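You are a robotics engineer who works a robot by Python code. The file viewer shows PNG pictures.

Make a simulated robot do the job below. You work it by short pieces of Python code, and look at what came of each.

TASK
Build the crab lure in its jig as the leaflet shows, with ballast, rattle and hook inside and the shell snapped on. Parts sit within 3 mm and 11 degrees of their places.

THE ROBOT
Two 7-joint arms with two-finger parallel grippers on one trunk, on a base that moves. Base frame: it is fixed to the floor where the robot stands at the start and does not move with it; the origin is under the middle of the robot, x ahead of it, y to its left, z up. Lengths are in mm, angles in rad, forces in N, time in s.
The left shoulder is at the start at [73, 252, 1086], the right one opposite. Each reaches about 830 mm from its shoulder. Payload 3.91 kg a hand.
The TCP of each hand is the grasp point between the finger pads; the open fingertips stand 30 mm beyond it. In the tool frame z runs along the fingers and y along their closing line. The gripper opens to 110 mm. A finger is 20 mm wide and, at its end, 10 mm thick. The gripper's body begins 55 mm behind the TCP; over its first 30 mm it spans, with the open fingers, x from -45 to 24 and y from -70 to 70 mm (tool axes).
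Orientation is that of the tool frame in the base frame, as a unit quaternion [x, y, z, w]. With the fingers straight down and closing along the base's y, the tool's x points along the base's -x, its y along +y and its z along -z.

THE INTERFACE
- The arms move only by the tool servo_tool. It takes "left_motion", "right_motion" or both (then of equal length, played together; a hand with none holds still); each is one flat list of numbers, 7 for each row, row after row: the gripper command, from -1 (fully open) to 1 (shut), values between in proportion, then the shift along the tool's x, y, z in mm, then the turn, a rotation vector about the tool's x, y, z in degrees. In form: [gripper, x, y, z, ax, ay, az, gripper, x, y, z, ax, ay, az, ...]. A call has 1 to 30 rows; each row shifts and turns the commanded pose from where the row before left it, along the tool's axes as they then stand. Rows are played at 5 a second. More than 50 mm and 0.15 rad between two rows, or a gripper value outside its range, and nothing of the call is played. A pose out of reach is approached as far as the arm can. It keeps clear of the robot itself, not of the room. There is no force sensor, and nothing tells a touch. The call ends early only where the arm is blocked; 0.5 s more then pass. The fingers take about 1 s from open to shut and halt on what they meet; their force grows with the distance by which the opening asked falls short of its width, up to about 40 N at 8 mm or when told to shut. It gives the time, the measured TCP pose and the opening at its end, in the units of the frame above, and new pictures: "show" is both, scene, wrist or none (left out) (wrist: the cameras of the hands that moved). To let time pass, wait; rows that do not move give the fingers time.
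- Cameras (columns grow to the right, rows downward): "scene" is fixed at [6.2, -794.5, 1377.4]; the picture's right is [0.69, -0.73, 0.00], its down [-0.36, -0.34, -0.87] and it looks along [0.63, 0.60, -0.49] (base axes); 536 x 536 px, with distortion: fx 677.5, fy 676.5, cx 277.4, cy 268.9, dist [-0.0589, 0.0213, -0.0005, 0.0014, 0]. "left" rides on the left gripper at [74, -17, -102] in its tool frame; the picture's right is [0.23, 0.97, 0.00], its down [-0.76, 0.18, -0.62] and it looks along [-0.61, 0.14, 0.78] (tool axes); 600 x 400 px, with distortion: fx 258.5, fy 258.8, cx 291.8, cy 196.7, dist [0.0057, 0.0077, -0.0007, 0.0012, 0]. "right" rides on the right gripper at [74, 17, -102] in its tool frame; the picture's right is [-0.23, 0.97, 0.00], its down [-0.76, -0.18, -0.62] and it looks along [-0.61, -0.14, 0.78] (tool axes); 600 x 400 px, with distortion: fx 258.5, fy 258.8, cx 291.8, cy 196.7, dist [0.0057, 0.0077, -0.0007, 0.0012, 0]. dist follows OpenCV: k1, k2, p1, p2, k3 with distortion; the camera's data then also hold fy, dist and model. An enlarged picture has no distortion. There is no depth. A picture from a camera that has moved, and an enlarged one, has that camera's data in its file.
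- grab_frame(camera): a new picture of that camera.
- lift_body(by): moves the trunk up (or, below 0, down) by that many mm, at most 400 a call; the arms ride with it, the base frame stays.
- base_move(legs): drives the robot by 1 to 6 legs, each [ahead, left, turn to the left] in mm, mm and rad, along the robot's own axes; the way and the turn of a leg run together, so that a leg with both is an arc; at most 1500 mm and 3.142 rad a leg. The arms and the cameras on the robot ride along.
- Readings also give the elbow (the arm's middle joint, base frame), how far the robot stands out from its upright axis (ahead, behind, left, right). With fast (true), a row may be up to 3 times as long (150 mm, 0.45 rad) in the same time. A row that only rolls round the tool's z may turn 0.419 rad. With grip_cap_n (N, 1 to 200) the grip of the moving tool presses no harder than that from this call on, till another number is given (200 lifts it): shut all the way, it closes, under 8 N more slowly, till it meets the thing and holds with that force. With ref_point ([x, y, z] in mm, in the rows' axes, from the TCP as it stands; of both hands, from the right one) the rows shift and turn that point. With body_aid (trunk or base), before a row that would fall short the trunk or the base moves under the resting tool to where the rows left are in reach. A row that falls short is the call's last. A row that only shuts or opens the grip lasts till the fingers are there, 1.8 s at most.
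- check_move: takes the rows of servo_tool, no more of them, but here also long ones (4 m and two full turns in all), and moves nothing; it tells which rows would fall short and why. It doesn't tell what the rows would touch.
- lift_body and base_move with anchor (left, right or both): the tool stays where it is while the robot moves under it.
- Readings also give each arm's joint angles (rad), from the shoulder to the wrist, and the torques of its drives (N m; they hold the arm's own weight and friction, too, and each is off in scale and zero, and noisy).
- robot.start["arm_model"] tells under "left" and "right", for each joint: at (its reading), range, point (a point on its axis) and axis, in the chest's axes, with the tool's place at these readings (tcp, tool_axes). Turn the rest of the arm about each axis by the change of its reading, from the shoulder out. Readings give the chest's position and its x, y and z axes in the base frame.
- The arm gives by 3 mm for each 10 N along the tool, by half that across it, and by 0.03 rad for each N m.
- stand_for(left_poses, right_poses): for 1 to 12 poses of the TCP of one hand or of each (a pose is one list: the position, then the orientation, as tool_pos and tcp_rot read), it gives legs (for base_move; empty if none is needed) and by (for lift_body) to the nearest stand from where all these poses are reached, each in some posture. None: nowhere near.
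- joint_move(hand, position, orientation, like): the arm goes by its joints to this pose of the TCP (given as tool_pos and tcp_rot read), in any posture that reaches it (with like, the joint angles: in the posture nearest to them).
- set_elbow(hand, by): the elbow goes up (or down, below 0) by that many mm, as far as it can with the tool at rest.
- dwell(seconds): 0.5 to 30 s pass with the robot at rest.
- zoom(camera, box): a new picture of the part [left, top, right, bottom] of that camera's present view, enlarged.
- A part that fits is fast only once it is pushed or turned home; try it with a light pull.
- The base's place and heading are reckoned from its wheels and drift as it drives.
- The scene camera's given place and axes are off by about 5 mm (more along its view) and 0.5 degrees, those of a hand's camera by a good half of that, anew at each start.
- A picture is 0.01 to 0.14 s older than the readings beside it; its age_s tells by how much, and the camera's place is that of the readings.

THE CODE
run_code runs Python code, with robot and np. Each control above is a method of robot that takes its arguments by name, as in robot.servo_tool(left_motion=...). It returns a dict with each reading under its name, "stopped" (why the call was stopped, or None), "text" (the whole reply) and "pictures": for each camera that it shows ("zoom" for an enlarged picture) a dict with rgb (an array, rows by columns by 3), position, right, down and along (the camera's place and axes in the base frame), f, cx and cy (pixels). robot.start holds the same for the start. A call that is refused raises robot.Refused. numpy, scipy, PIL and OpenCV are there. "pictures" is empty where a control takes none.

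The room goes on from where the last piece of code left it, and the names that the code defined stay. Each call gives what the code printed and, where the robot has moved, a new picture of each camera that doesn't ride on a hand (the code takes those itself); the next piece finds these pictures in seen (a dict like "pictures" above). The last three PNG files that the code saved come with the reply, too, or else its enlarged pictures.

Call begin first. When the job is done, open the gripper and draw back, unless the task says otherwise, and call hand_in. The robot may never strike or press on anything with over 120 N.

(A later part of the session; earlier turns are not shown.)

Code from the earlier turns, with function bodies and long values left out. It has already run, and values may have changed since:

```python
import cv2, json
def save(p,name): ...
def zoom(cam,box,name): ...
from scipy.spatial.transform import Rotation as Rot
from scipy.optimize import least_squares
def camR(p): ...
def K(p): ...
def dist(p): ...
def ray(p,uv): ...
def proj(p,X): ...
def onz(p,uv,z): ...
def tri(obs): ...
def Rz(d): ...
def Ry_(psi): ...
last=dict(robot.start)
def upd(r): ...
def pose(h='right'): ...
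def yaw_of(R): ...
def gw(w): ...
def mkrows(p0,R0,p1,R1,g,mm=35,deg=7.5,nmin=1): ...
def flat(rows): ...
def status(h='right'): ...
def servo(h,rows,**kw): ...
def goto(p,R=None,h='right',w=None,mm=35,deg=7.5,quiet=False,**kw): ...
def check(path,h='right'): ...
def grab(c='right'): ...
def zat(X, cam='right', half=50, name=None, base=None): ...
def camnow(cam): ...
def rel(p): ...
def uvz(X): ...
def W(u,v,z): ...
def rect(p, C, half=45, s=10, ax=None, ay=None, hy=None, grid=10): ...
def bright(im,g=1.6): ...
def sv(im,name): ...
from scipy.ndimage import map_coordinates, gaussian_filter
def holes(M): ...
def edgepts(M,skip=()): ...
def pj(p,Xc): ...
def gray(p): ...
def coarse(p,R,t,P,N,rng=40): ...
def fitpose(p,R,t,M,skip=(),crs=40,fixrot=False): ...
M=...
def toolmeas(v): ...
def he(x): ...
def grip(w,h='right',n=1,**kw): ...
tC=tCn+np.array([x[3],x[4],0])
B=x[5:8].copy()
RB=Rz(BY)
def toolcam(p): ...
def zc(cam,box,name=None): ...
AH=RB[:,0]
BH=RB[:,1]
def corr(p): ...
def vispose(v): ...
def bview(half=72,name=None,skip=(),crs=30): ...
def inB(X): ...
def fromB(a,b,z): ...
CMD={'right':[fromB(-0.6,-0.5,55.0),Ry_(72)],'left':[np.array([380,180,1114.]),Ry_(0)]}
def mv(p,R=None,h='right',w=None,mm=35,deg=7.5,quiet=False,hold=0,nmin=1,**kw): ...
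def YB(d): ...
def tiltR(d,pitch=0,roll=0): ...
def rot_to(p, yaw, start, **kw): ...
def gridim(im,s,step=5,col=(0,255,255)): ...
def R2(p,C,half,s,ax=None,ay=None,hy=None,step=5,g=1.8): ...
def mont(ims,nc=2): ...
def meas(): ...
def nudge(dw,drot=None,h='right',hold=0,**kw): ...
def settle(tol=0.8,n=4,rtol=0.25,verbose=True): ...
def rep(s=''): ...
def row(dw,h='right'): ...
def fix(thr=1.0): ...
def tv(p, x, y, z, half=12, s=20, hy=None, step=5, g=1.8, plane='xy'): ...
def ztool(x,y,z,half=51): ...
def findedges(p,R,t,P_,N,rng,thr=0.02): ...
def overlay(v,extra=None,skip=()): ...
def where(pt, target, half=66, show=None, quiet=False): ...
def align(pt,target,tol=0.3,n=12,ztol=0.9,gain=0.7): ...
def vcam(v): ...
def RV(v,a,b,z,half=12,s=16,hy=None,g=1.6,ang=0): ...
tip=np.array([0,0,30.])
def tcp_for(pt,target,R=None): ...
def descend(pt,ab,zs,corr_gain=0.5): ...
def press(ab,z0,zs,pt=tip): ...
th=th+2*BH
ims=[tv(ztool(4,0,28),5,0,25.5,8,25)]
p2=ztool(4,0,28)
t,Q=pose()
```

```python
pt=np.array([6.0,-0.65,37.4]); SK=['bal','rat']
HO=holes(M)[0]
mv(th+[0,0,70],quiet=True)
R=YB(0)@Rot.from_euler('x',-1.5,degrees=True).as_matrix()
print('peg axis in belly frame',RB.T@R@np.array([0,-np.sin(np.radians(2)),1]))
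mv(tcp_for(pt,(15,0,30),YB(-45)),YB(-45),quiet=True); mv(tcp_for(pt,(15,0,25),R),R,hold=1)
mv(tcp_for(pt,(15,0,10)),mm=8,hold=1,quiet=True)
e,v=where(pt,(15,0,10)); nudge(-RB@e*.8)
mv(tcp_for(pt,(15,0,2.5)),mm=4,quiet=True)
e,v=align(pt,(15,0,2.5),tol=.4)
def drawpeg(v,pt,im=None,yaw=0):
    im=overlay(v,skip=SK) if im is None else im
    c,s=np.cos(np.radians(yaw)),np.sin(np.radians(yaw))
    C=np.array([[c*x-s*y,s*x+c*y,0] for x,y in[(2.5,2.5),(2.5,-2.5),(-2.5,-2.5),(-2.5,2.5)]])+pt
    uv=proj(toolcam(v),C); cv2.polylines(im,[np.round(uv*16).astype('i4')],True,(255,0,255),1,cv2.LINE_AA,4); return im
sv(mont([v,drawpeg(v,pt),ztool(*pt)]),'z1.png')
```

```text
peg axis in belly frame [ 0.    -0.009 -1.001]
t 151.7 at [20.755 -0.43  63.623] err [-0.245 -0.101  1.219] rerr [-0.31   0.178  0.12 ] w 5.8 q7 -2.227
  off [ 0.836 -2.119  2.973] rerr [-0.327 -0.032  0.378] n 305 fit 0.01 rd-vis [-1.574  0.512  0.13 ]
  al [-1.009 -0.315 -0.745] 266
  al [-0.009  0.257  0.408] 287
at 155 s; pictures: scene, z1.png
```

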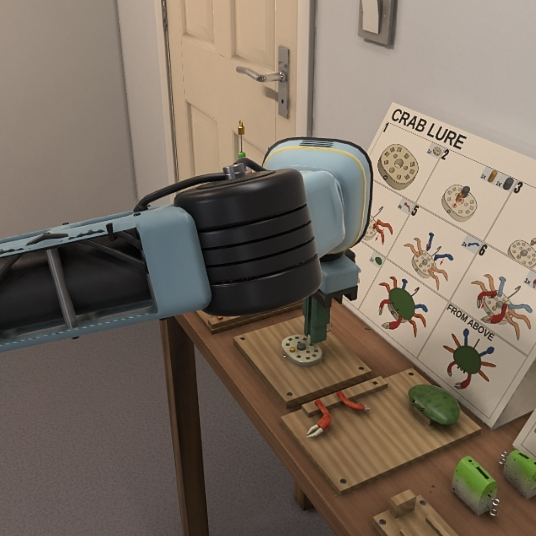

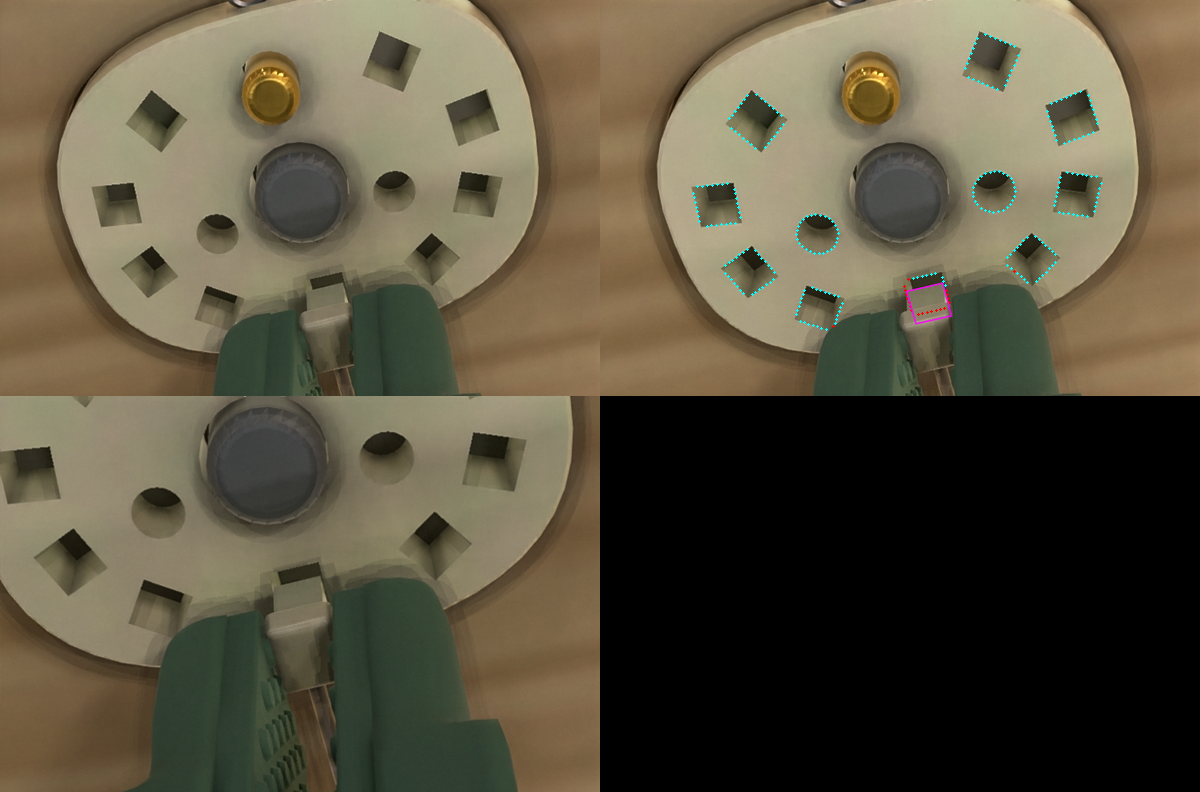

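```python
def seek(pt,ab,zc=-2.0,zin=-1.3,n=12,gain=0.7):
    mv(tcp_for(pt,(*ab,zc)),mm=1.5,quiet=True)
    for i in range(n):
        e,v=where(pt,(*ab,0),quiet=True); print('  seek',e,last['right_joint torques'][0],v['e'][2].sum())
        if e[2]<zin: return True,e,v
        if i==n-1: break
        d=-e*gain; d[2]=0
        if np.hypot(*e[:2])<0.3: d=np.array([*np.random.randn(2)*.35,-0.2])
        nudge(RB@d)
    return False,e,v
ok,e,v=seek(pt,(15,0),n=6)
pz=ztool(*pt); sv(mont([pz,drawpeg(pz,pt,bright(pz['rgb'],1.5).copy())]),'z1.png')
```

```text
seek [ 0.264  0.224 -1.063] 16.34 259
  seek [ 0.323  0.169 -1.169] 16.7 266
  seek [ 0.357  0.129 -1.24 ] 15.85 262
  seek [ 0.461  0.079 -2.626] 17.06 262
at 157 s; pictures: scene, z1.png
```

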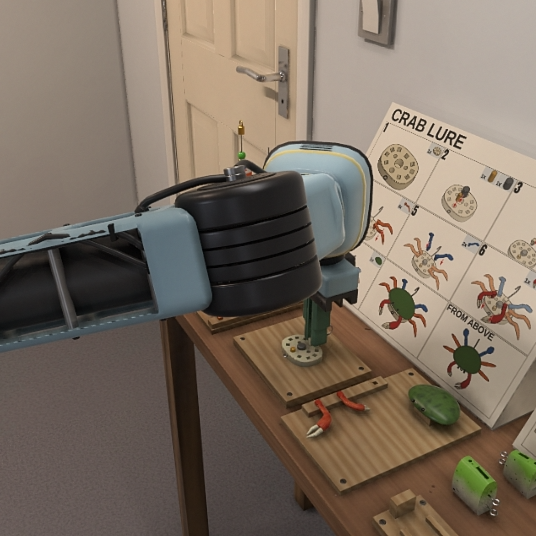

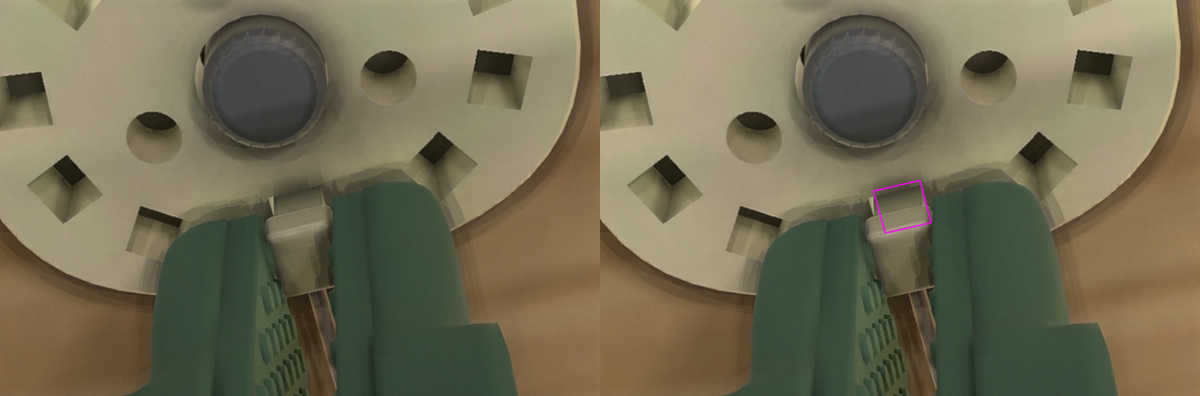

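```python
def push(pt,ab,zs):
    for z in zs:
        mv(tcp_for(pt,(*ab,z)),mm=2,quiet=True); e,v=where(pt,(*ab,0),quiet=True)
        print('  cmd',z,'at',e,last['right_joint torques'],v['e'][2].sum())
    return e,v
nudge(RB@np.array([.4,.2,0]))
e,v=push(pt,(15,0),(-4,-5.5,-7,-8.5))
pz=ztool(*pt); sv(mont([pz,tv(pz,5,0,25.5,8,25),zat(B,'scene',45)]),'z1.png')
```

```text
cmd -4 at [ 0.756  0.063 -4.306] [16.97, 3.3, 7.6, -1.7, 0.32, -0.6, 0.16] 257
  cmd -5.5 at [ 0.803  0.054 -5.75 ] [17.26, 3.5, 7.56, -2.15, 0.25, -0.7, 0.11] 252
  cmd -7 at [ 0.681  0.06  -7.165] [16.29, 3.3, 7.95, -1.73, 0.67, -0.84, 0.14] 246
  cmd -8.5 at [ 0.677  0.098 -7.074] [15.3, 2.24, 6.72, -2.14, 0.32, -0.61, 0.07] 248
at 159 s; pictures: scene, z1.png
```

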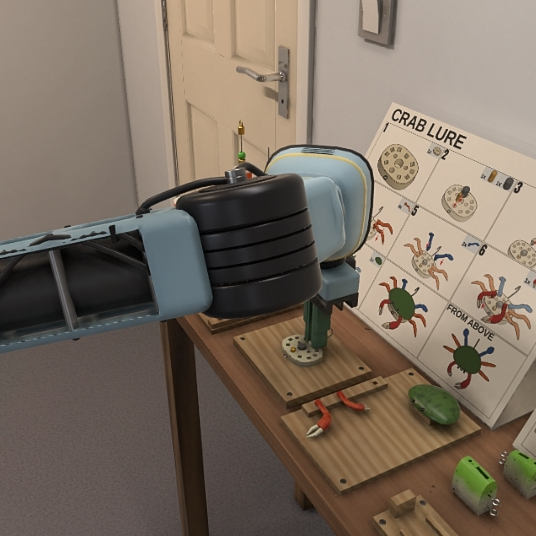

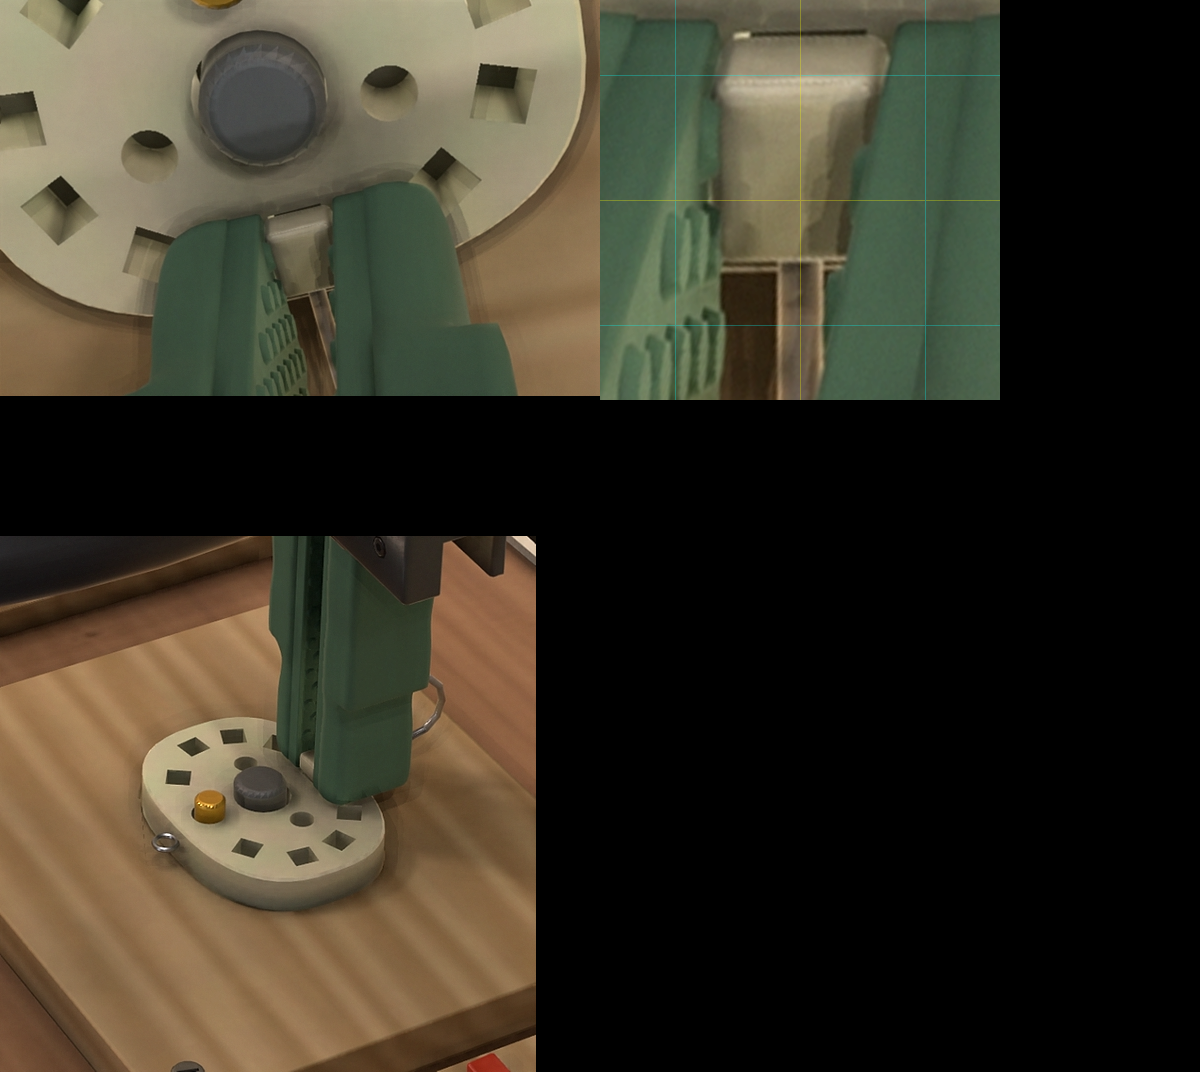

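```python
mv(tcp_for(pt,(15,0,-6.5)),quiet=True)
grip(14,n=2); v1=bview(66,skip=SK+['hook'])
mv(tcp_for(pt,(15,0,22)),mm=8,hold=1); SK=['bal','rat','hook']; v2=bview(66,skip=SK)
sv(mont([v1,v2,zat(B+15*AH,'scene',45)]),'z1.png')
sv(mont([RV(v2,15,0,z,8,24) for z in (0,4,6)],3),'z2.png')
```

```text
width 14.0
t 161.4 at [20.72   1.562 59.123] err [-0.28   1.892 -0.281] rerr [0.029 0.124 0.007] w 14.0 q7 -2.231
at 161 s; pictures: scene, z1.png, z2.png
```

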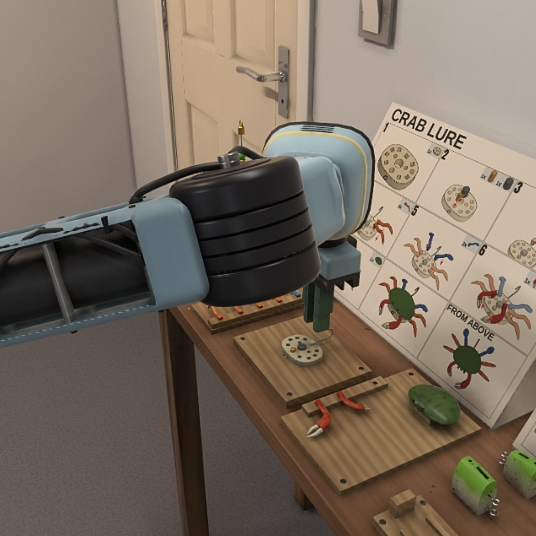

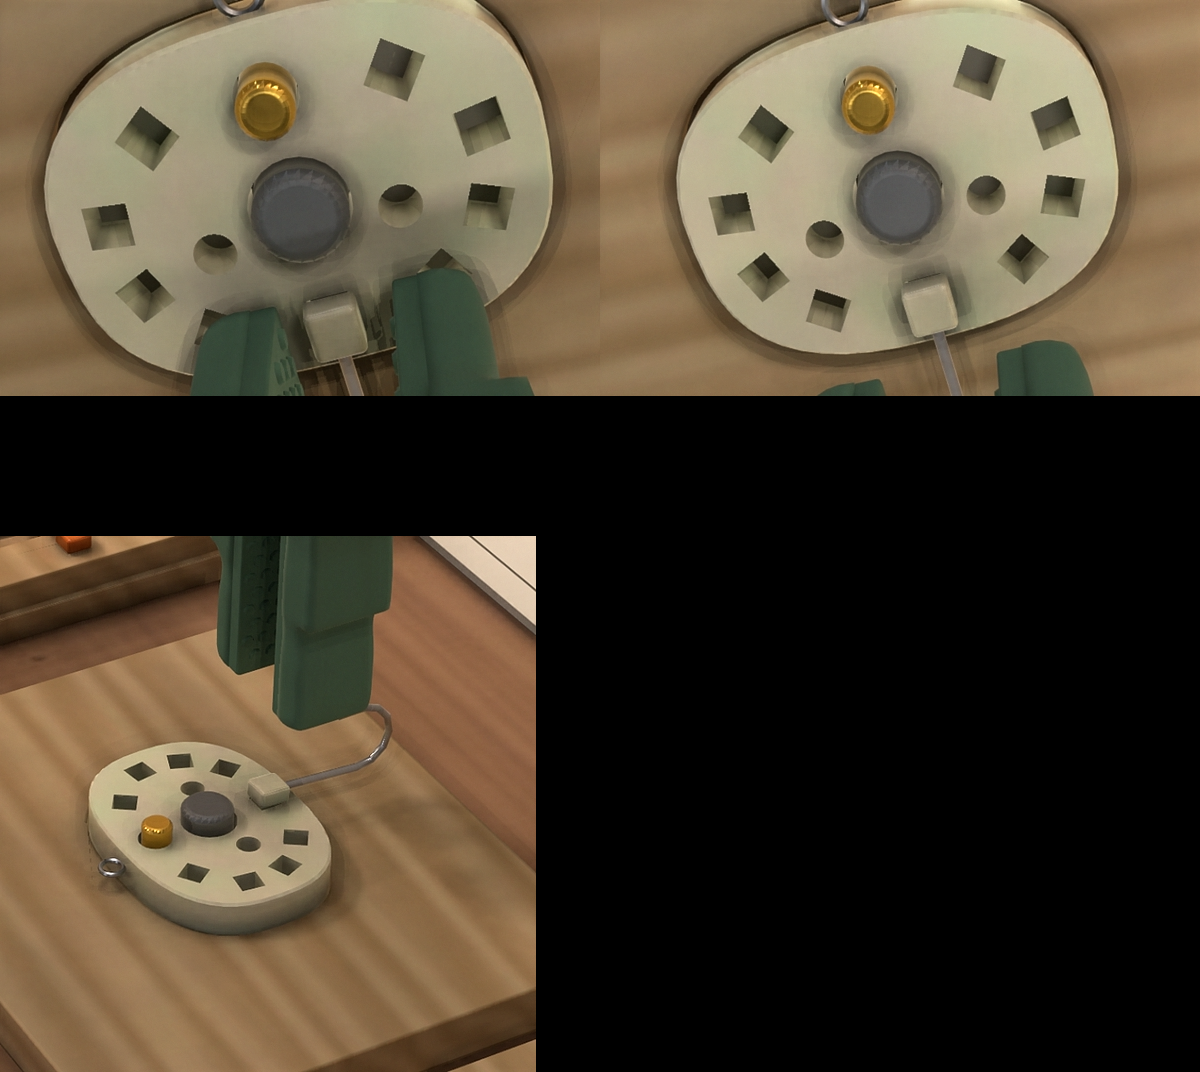

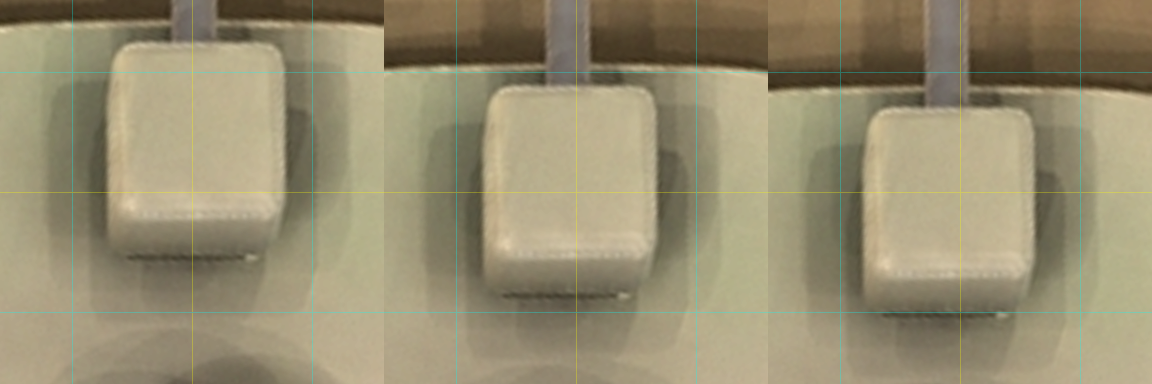

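```python
mv(tcp_for(tip,(17.5,0,28),YB(0)),YB(0),w=0,hold=2,quiet=True)
v=press((17.5,0),9,(6,4,2,0,-2,-4))
sv(mont([v,zat(B+15*AH,'scene',45)]),'z1.png')
mv(tcp_for(tip,(17.5,0,28)),mm=6,hold=1,quiet=True); v2=bview(66,skip=SK)
sv(mont([RV(v2,15,0,z,8,24) for z in (0,4,6)],3),'z2.png')
```

```text
start [ 1.175 -0.407 -0.403]
  cmd 6 at [ 0.361 -0.099  5.601] [17.24, 2.74, 7.2, -2.53] 257
  cmd 4 at [-0.319  0.841  4.351] [16.62, 2.69, 6.74, -2.48] 254
  cmd 2 at [-0.308  0.875  4.277] [15.16, 3.06, 6.01, -2.34] 258
  cmd 0 at [-0.297  0.879  4.213] [13.77, 2.94, 5.18, -0.62] 261
  cmd -2 at [-0.407  0.956  4.177] [11.33, 2.5, 3.51, -0.19] 261
  cmd -4 at [-0.422  0.955  4.201] [11.47, 3.31, 4.11, -1.52] 258
at 168 s; pictures: scene, z1.png, z2.png
```

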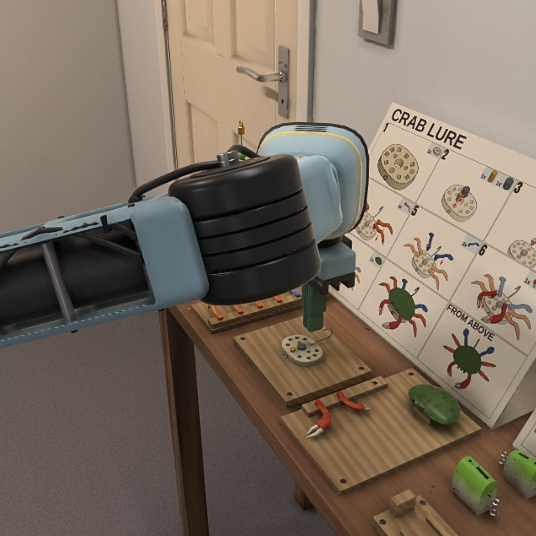

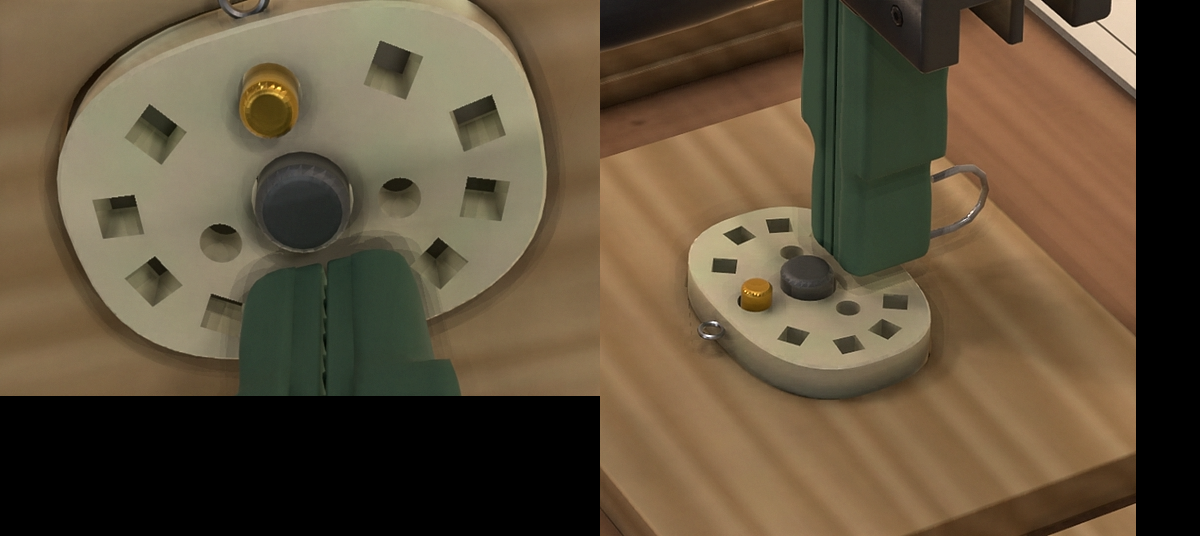

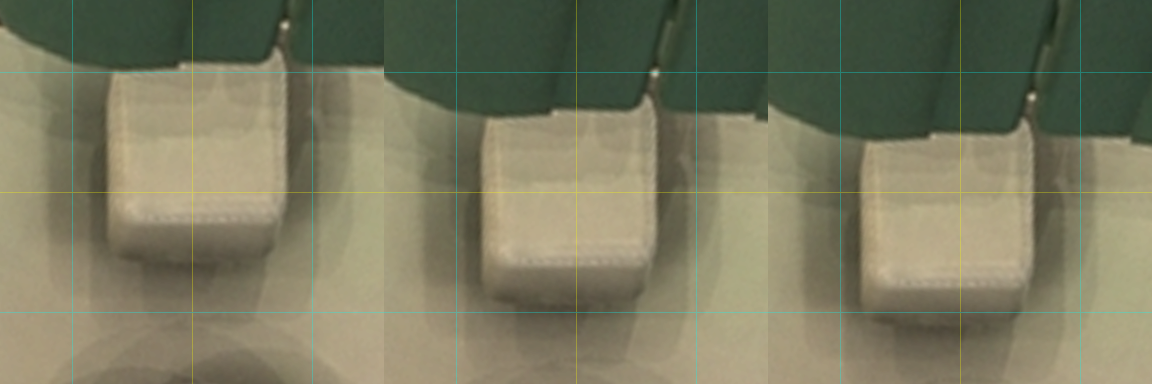

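```python
ph=np.array([5,0,30.])
grip(15); mv(tcp_for(ph,(15.7,0,8)),mm=6,hold=1,quiet=True); e,v=align(ph,(15.7,0,8),tol=.6,n=4)
mv(tcp_for(ph,(15.7,0,1)),mm=2,quiet=True); e,v=where(ph,(15.7,0,0))
s0=zat(B+15*AH,'scene',45)
grip(0,grip_cap_n=12,n=2); e,v=where(ph,(15.7,0,0))
mv(tcp_for(ph,(15.7,0,3.5)),mm=1.3,quiet=True); e,v=where(ph,(15.7,0,0))
s1=zat(B+15*AH,'scene',45)
mv(tcp_for(ph,(15.7,0,0.5)),mm=1.3,quiet=True); e,v2=where(ph,(15.7,0,0))
sv(mont([s0,s1,v,v2]),'z1.png')
```

```text
width 14.8
  al [-0.165  0.394 -1.476] 241
  al [-0.301  0.461  0.579] 247
  off [-0.226  0.203  1.95 ] rerr [-0.159 -0.045 -1.242] n 216 fit 0.24 rd-vis [0.37  1.562 0.651]
width 6.1
  off [-0.224  0.195  1.908] rerr [-0.139 -0.065 -1.214] n 236 fit 0.23 rd-vis [0.379 1.569 0.692]
  off [-0.255  0.245  3.885] rerr [-0.179 -0.021 -1.202] n 246 fit 0.23 rd-vis [-0.102  1.471  0.413]
  off [-0.222  0.508  1.794] rerr [-0.134 -0.28  -1.444] n 234 fit 0.23 rd-vis [-0.292  1.144  0.415]
at 175 s; pictures: scene, z1.png
```

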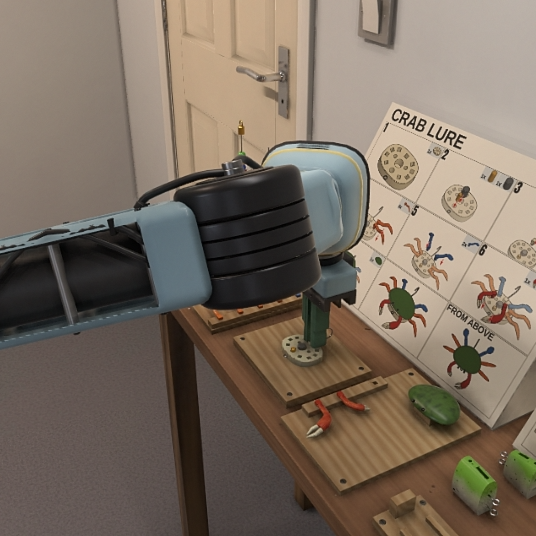

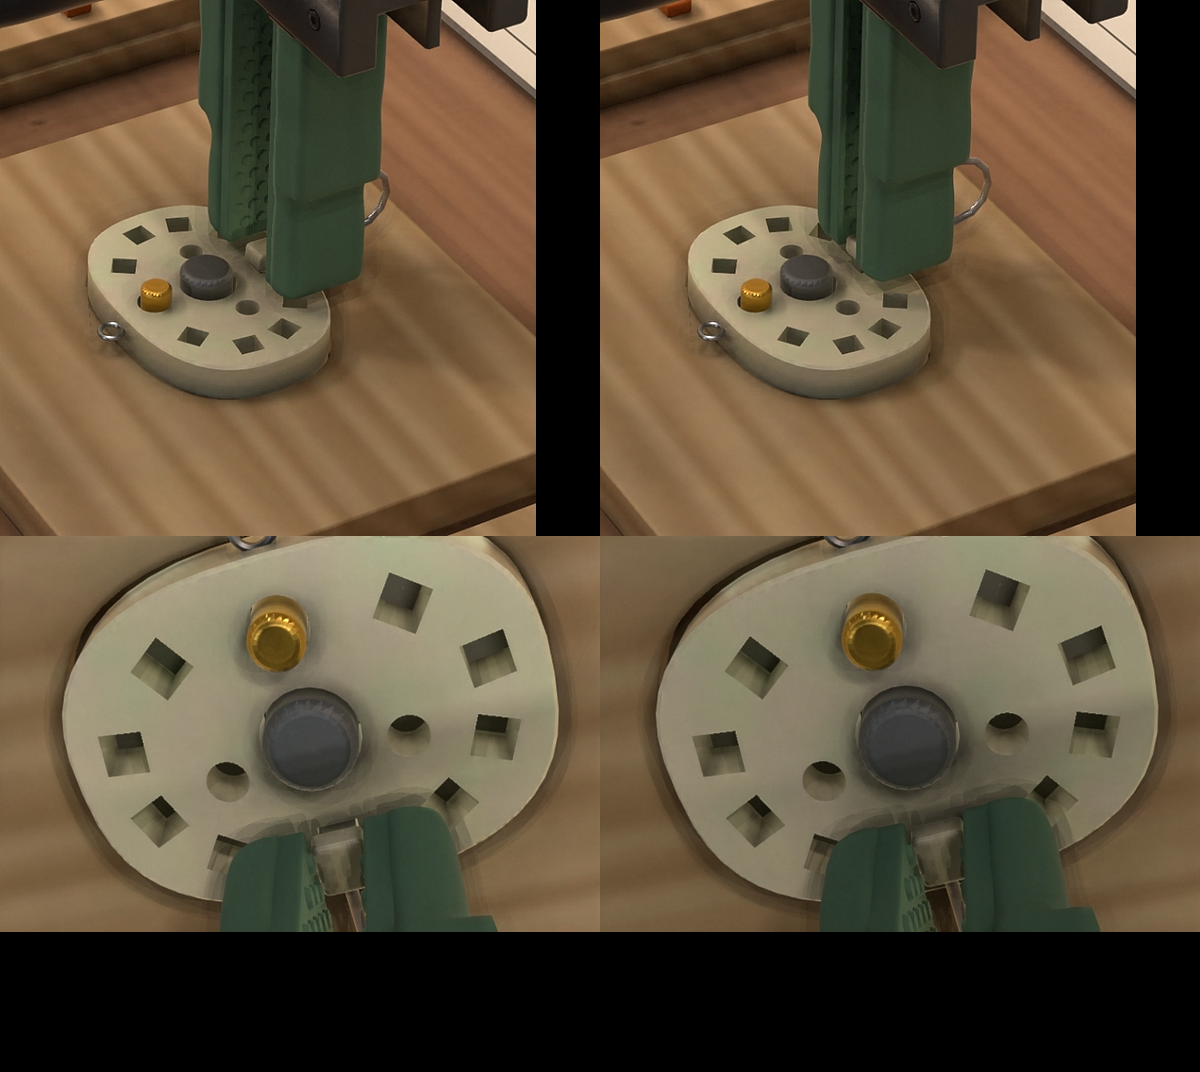

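```python
grip(15,n=1); mv(tcp_for(ph,(15.7,0,10)),mm=5,quiet=True); grip(0)
v=press((17.5,0),9,(4,0,-4,-7,-10))
mv(tcp_for(tip,(17.5,0,9)),mm=5,quiet=True); grip(15)
mv(tcp_for(ph,(15.7,0,8)),quiet=True); e,v=align(ph,(15.7,0,8),tol=.6,n=4)
mv(tcp_for(ph,(15.7,0,0.7)),mm=2,quiet=True); e,v=where(ph,(15.7,0,0))
grip(0,grip_cap_n=12,n=2); e,v=where(ph,(15.7,0,0))
mv(tcp_for(ph,(15.7,0,3.2)),mm=1.3,quiet=True); e,v=where(ph,(15.7,0,0))
mv(tcp_for(ph,(15.7,0,0.2)),mm=1.3,quiet=True); e,v2=where(ph,(15.7,0,0))
sv(mont([v,v2]),'z1.png')
```

```text
width 15.2
width 1.0
  start [0.646 0.816 0.976]
  cmd 4 at [-0.503 -0.538  4.279] [16.45, 1.94, 6.53, -2.43] 255
  cmd 0 at [-0.509 -0.538  4.235] [13.24, 3.03, 4.97, -2.1] 253
  cmd -4 at [-0.491 -0.467  4.147] [10.43, 3.26, 3.29, -0.21] 253
  cmd -7 at [-0.483 -0.441  4.077] [7.33, 2.14, 1.51, -1.11] 256
  cmd -10 at [-0.474 -0.422  4.044] [5.23, 3.79, 0.53, 0.88] 254
width 15.0
  al [-0.245 -0.187 -1.208] 241
  al [-0.255 -0.011 -0.012] 243
  off [-0.     0.118  0.833] rerr [-0.13  -0.085 -1.587] n 210 fit 0.24 rd-vis [0.302 1.778 0.212]
width 6.3
  off [-0.259  0.406  0.507] rerr [-0.198 -0.062 -1.093] n 235 fit 0.23 rd-vis [0.457 1.322 0.333]
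  off [-0.233  0.453  2.996] rerr [-0.182 -0.044 -1.051] n 239 fit 0.23 rd-vis [-0.256  0.473  0.014]
  off [-0.304  0.49   0.469] rerr [-0.188 -0.15  -1.098] n 232 fit 0.22 rd-vis [-0.545  0.966 -0.084]
at 188 s; pictures: scene, z1.png
```

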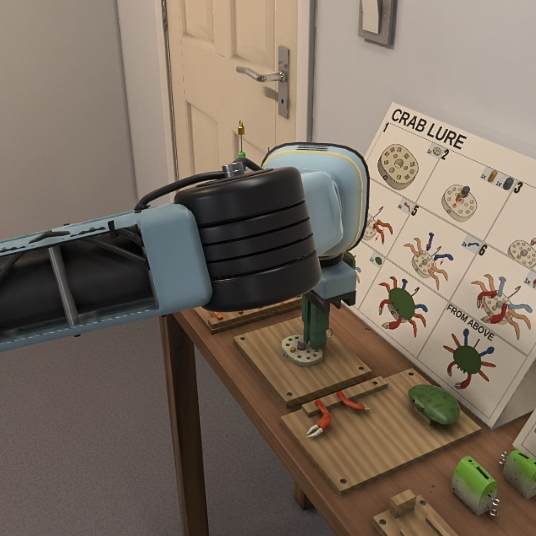

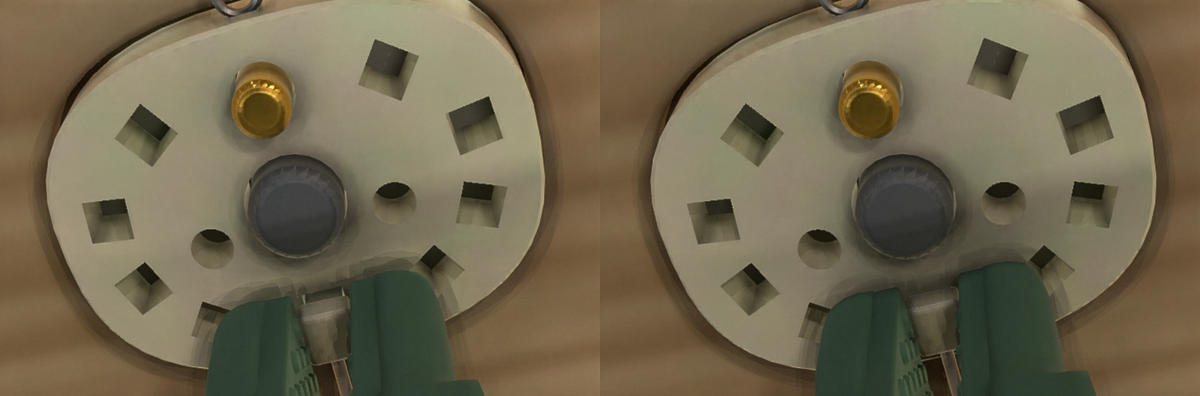

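```python
grip(15,n=2); mv(tcp_for(ph,(15.7,0,40)),mm=8,quiet=True)
CY=0.
def goyaw(p,yaw,**kw):
    global CY
    rot_to(p,yaw,CY,**kw); CY=yaw
def chroma(im,col):
    im=im.astype(float)+8
    return np.log(im[...,2]/im[...,0]) if col=='blue' else np.log(im[...,0]/im[...,1])
def blockxy(p,ztop,col,x0=6,y0=0,name=None):
    s=20;half=12
    q=toolcam(p); ax=np.array([0,1.,0]); ay=np.array([-1.,0,0])
    im=rect(q,np.array([x0,y0,ztop+.5]),half,s,ax,ay); c=gaussian_filter(chroma(im,col),1.5)
    thr=(np.percentile(c,97)+np.percentile(c,55))/2
    m=c>thr
    from scipy.ndimage import label
    lb,n=label(m); k=np.argmax(np.bincount(lb.ravel())[1:])+1; m=lb==k
    wd=m.sum(1); rows=np.where(wd>3*s)[0]; top=rows[0]
    sel=range(top+int(3.2*s),top+int(7.5*s)); left=np.median([np.where(m[r])[0][0] for r in sel if m[r].any()])
    yl=y0+(left-half*s)/s; xf=x0-(top-half*s)/s
    # front bottom edge lies 3 mm lower than this plane
    k=(ztop+3.6-tC[2])/(ztop+.5-tC[2]); xf=tC[0]+(xf-tC[0])*k
    vis=gridim(bright(im,1.6),s); cv2.line(vis,(0,int(top)),(480,int(top)),(255,0,255),1); cv2.line(vis,(int(left),0),(int(left),480),(255,0,255),1)
    return np.array([xf-3.5,yl+3.5]),vis
LEG=[fromB(-65.7+31.8*i,120.5,0) for i in range(6)]
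print(check([(fromB(0,60,70),YB(-80)),(fromB(0,60,70),YB(-160)),(fromB(0,60,70),YB(-240)),(fromB(-66,126,60),YB(-270)),(fromB(-66,126,26),YB(-270))]))
goyaw(fromB(-40,80,75),-270)
def hoverblock(X,yaw,col,ztop=-0.3,xg=5.5):
    R=YB(yaw); tg=X-R@np.array([xg,0,0]); tg[2]=B[2]
    mv(tg+[0,0,60],R,w=16,quiet=True); mv(tg+[0,0,36],mm=10,hold=1,quiet=True); t,Q=fix()
    p=ztool(xg,0,36); xy,vis=blockxy(p,inB(t)[2]-ztop,col); print('  block in tool',xy,'q7',last['right_joint angles'][6])
    return tg,xy,vis,p
tg,xy,vis,p=hoverblock(LEG[0],-270,'orange')
sv(mont([p,vis]),'z1.png')
```

```text
width 15.6
every row is in reach
t 199.3 at [-43.045  81.647  72.923] err [-3.045  1.647 -2.077] rerr [-0.16   0.026 -0.27 ] w 15.6 q7 2.751
  fix [ 1.805 -0.786  1.669] -> [-0.206 -0.628 -0.167]
  block in tool [ 6.328 -0.35 ] q7 2.918
at 202 s; pictures: scene, z1.png
```

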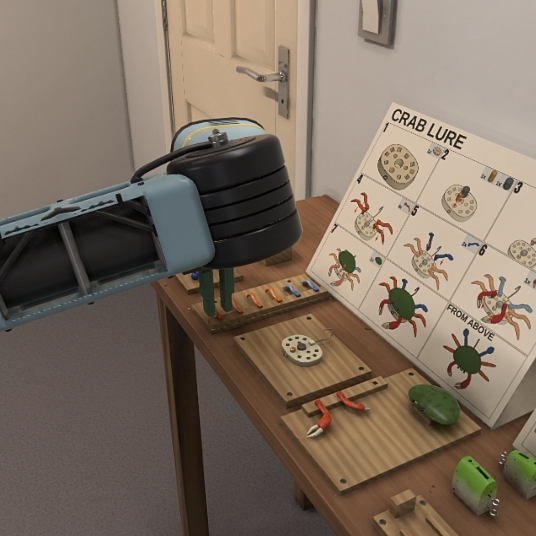

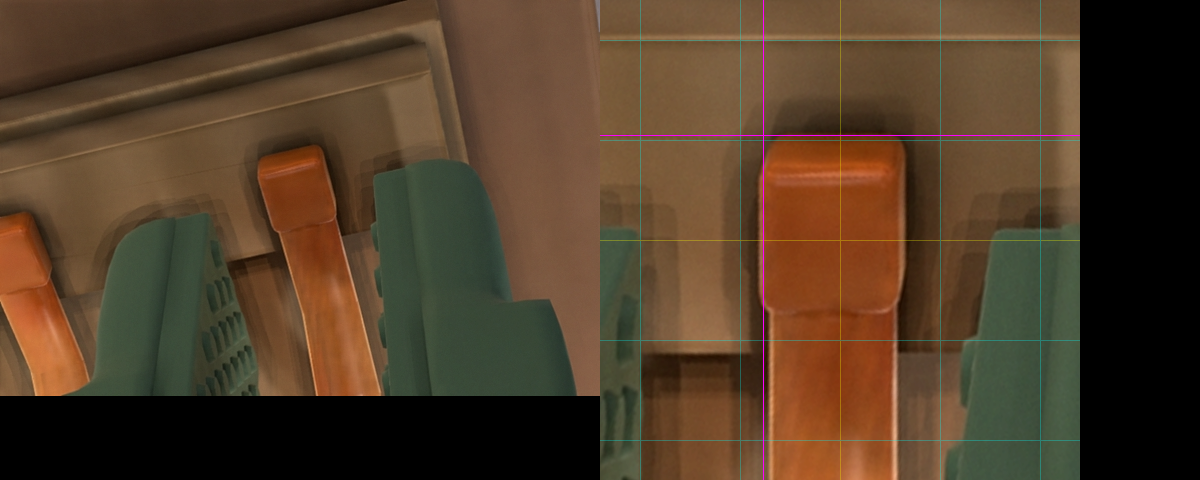

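```python
for z in (29,27,25.5,24.5):
    mv(tg+[0,0,z],mm=4,quiet=True); t,Q=meas(); xy,vis=blockxy(ztool(5,0,28),max(inB(t)[2],25.7)+.3,'orange'); print(z,inB(t),xy,last['right_joint torques'])
sv(vis,'z1.png')
```

```text
29 [-65.4   126.885  28.626] [6.761 0.   ] [17.63, -0.04, 7.07, -1.73, 0.01, -0.12, 0.14]
27 [-65.302 126.545  26.924] [ 6.179 -0.25 ] [17.79, 0.8, 7.15, -1.92, 0.01, -0.12, 0.12]
25.5 [-65.13  127.155  26.612] [ 6.074 -0.3  ] [17.42, 0.88, 6.92, -1.54, 0.03, -0.12, 0.16]
24.5 [-65.14  127.142  26.62 ] [ 6.074 -0.25 ] [16.94, 0.56, 6.39, -1.45, 0.0, -0.21, 0.15]
at 204 s; pictures: scene, z1.png
```

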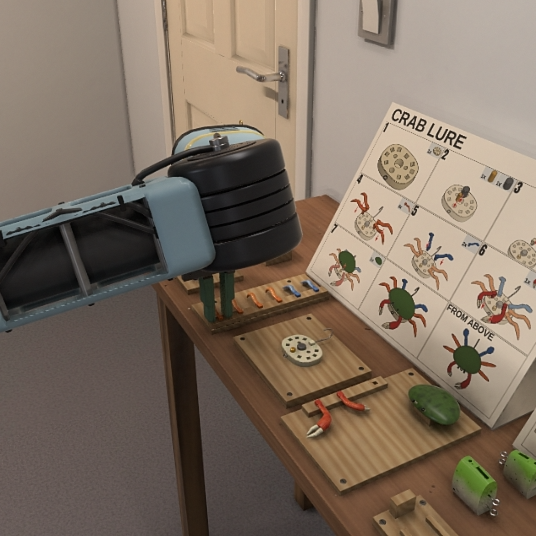

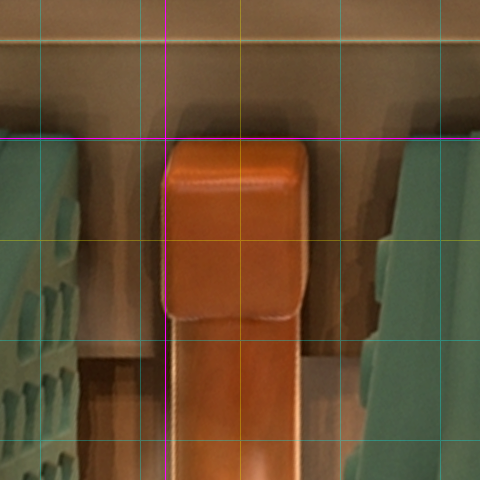

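```python
mv(tg+[0,0,25.7],quiet=True)
def takeout(tg,z,ztop,cap=25):
    p0=ztool(5,0,28)
    grip(0,grip_cap_n=cap,n=2); p1=ztool(5,0,28)
    mv(tg+[0,0,z+10],mm=2.5,quiet=True); mv(tg+[0,0,62],mm=8,hold=1,quiet=True); p2=ztool(5,0,30)
    print('w',last['right_gripper_width'])
    return p0,p1,p2
def showheld(ps,ztop,x=6):
    a=[tv(p,x,0,ztop+.5,10,20,step=2,g=1.6) for p in ps]
    a+=[tv(ps[-1],x+2.5,0,ztop+7,10,20,plane='yz',step=2,g=1.6),tv(ps[-1],x,0,ztop+11,10,20,step=2,g=1.6),bright(ps[-1]['rgb'])[:400,100:500]]
    sv(mont(a,3),'z1.png')
ps=takeout(tg,26,26.25); showheld(ps,26.25)
```

```text
width 6.0
w 6.0
at 208 s; pictures: scene, z1.png
```

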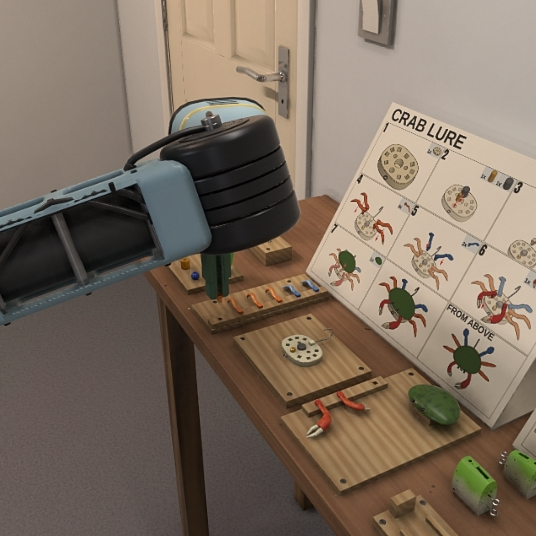

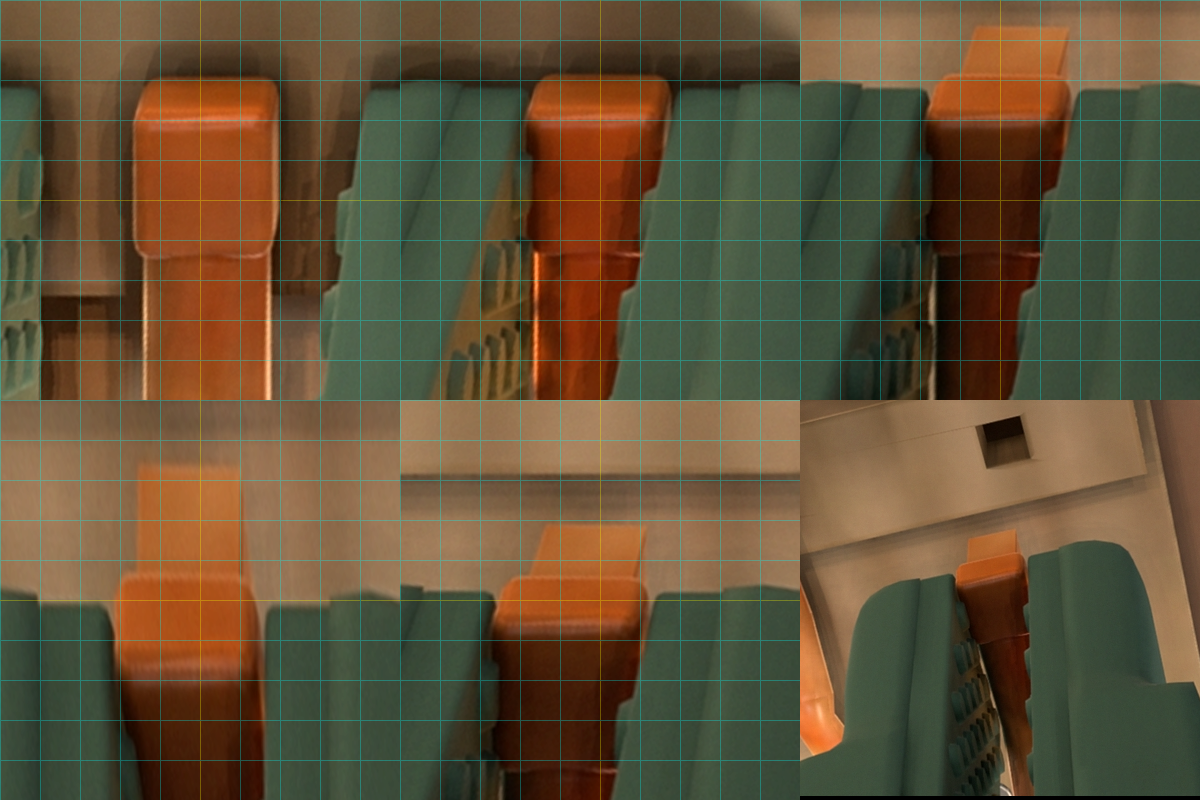

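```python
def pegxy(p,ztip,col,x0=7):
    s=30;half=8
    im=rect(toolcam(p),np.array([x0+2.5,0,ztip]),half,s,np.array([0,1.,0]),np.array([-1.,0,0])); return gridim(bright(im,1.6),s,1)
def hover(name,pt,yaw,roll=0,pitch=0):
    a,b,_=HO[name]; R=YB(yaw)@Rot.from_euler('xy',[roll,pitch],degrees=True).as_matrix()
    goyaw(tcp_for(pt,(a,b,35),R),yaw)
    mv(tcp_for(pt,(a,b,20),R),R,mm=8,hold=1,quiet=True)
    e,v=where(pt,(a,b,20)); t,Q=vispose(v)
    dy=(RB.T@Rot.from_matrix(Q@R.T).as_rotvec(degrees=True))[2]
    nudge(-RB@e*.8)
    if abs(dy)>.6: R=Rz(-dy)@R
    mv(tcp_for(pt,(a,b,10),R),R,mm=5,quiet=True); e,v=where(pt,(a,b,10))
    if np.linalg.norm(e)>1: nudge(-RB@e*.7)
    mv(tcp_for(pt,(a,b,2.5)),mm=4,quiet=True)
    e,v=align(pt,(a,b,2.5),tol=.4,n=8,gain=.6)
    pz=ztool(*pt); sv(mont([overlay(v,skip=SK),drawpeg(pz,pt,bright(pz['rgb'],1.5).copy())]),'z1.png')
    return (a,b)
pt=np.array([7.5,-0.15,36.75])
mv(CMD['right'][0]+[0,0,12],quiet=True)
ab=hover('frontL',pt,-262)
```

```text
t 210.1 at [-6.053 31.083 71.123] err [-0.861  0.177 -0.627] rerr [-0.25  -0.058  0.146] w 6.0 q7 2.491
  off [0.161 0.682 0.879] rerr [-0.052 -0.202 -0.88 ] n 246 fit 0.02 rd-vis [-1.075  0.544 -0.164]
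  off [0.698 1.495 2.395] rerr [ 0.066  0.088 -0.966] n 237 fit 0.18 rd-vis [-0.957 -0.006 -0.545]
  al [ 0.777 -0.513 -1.808] 196
  al [ 0.122 -0.062 -0.654] 200
at 214 s; pictures: scene, z1.png
```

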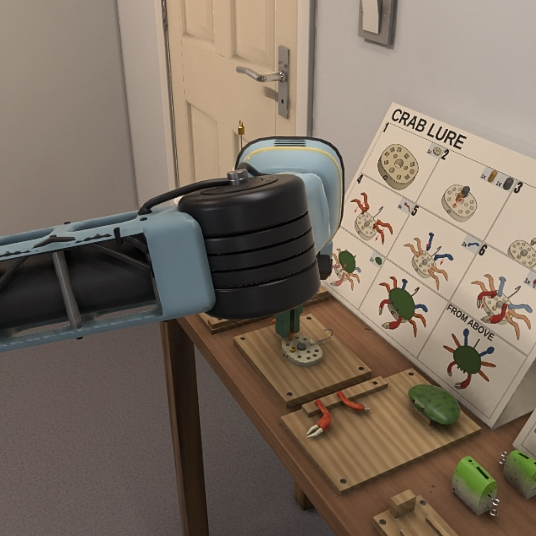

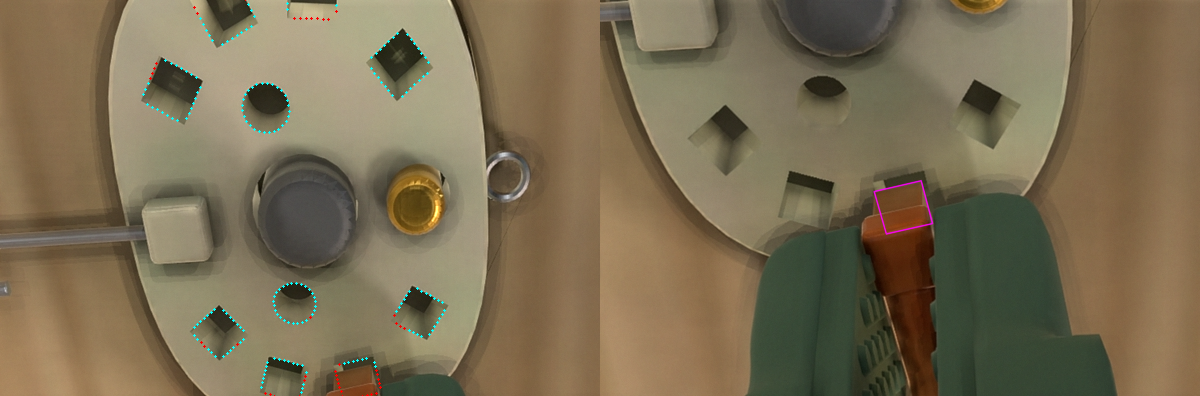

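```python
def fitpose2(p,R,t,M,skip=(),crs=25):
    P_,N,nm=edgepts(M,skip); R0=R.copy()
    if crs: t,sc=coarse(p,R,t,P_,N,crs)
    for rng in(6,4,2.5,2.):
        e,n,ok=findedges(p,R,t,P_,N,rng)
        def res(x):
            Rn=R@Rot.from_rotvec(x[:3]).as_matrix()
            r=((pj(p,P_[ok]@Rn.T+t+x[3:])-e[ok])*n[ok]).sum(1)
            r=np.sign(r)*np.sqrt(2*.16*(np.sqrt(1+(r/.4)**2)-1))
            return np.concatenate([r,Rot.from_matrix(R0.T@Rn).as_rotvec()*[250,250,10]])
        s=least_squares(res,np.zeros(6),x_scale=[.01]*3+[1]*3)
        R=R@Rot.from_rotvec(s.x[:3]).as_matrix();t=t+s.x[3:]
    return R,t,(e,n,ok),np.median(np.abs(s.fun[:-3]))
def bview(half=72,name=None,skip=(),crs=25):
    half=max(half,78)
    v=zat(B,half=half,name=name); c=corr(v)
    R=camR(c)@RB; t=camR(c)@(B-c['position'])
    v['R'],v['t'],v['e'],err=fitpose2(v,R,t,M,skip,crs=crs); v['err']=err
    return v
SK=['bal','rat','hook','frontL']
e,v=where(pt,(*ab,0))
ok,e,v=seek(pt,ab,n=8,zin=-1.5)
pz=ztool(*pt); sv(mont([overlay(v,skip=SK),drawpeg(pz,pt,bright(pz['rgb'],1.5).copy())]),'z1.png')
```

```text
off [ 0.106 -0.078  1.848] rerr [-0.039  0.108 -0.943] n 213 fit 0.05 rd-vis [-0.6    0.301  0.286]
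  seek [-0.113 -0.196 -2.955] 17.29 197
at 215 s; pictures: scene, z1.png
```

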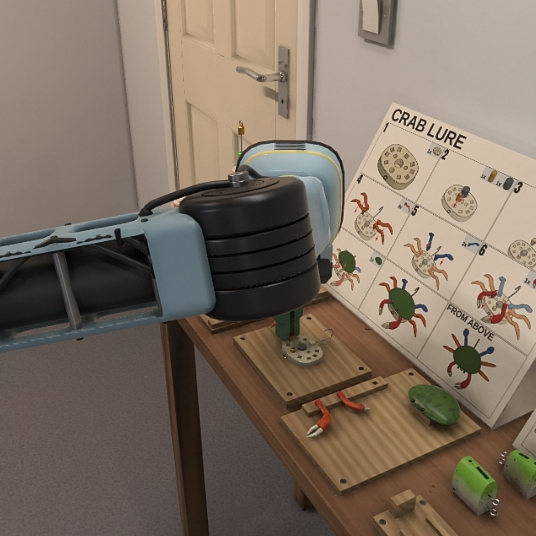

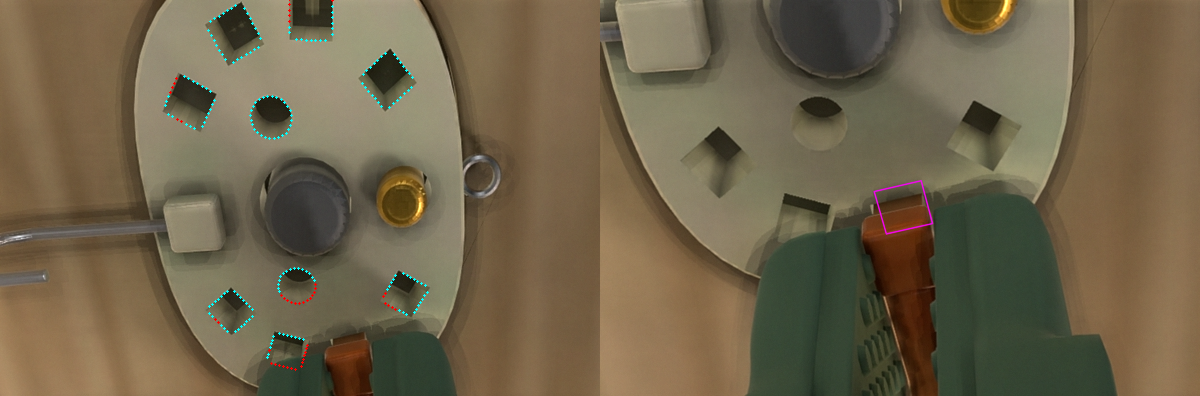

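```python
e,v=push(pt,ab,(-4.5,-6,-7.5))
mv(tcp_for(pt,(*ab,-6)),quiet=True)
def release(pt,ab,w=13):
    grip(w,n=2); v1=bview(skip=SK)
    mv(tcp_for(pt,(*ab,20)),mm=6,hold=1,quiet=True); v2=bview(skip=SK); return v1,v2
v1,v2=release(pt,ab)
sv(mont([v1,v2,zat(B,'scene',45),RV(v2,*ab,4,10,24,ang=98)]),'z1.png')
```

```text
cmd -4.5 at [ 0.106 -0.205 -5.44 ] [17.19, 1.44, 7.21, -1.64, -0.1, -0.03, 0.16] 193
  cmd -6 at [ 0.059 -0.213 -6.456] [17.28, 1.54, 7.15, -1.74, -0.07, -0.04, 0.16] 195
  cmd -7.5 at [ 0.058 -0.207 -6.636] [16.18, 1.8, 6.72, -1.83, -0.02, -0.2, 0.07] 195
width 13.1
at 219 s; pictures: scene, z1.png
```

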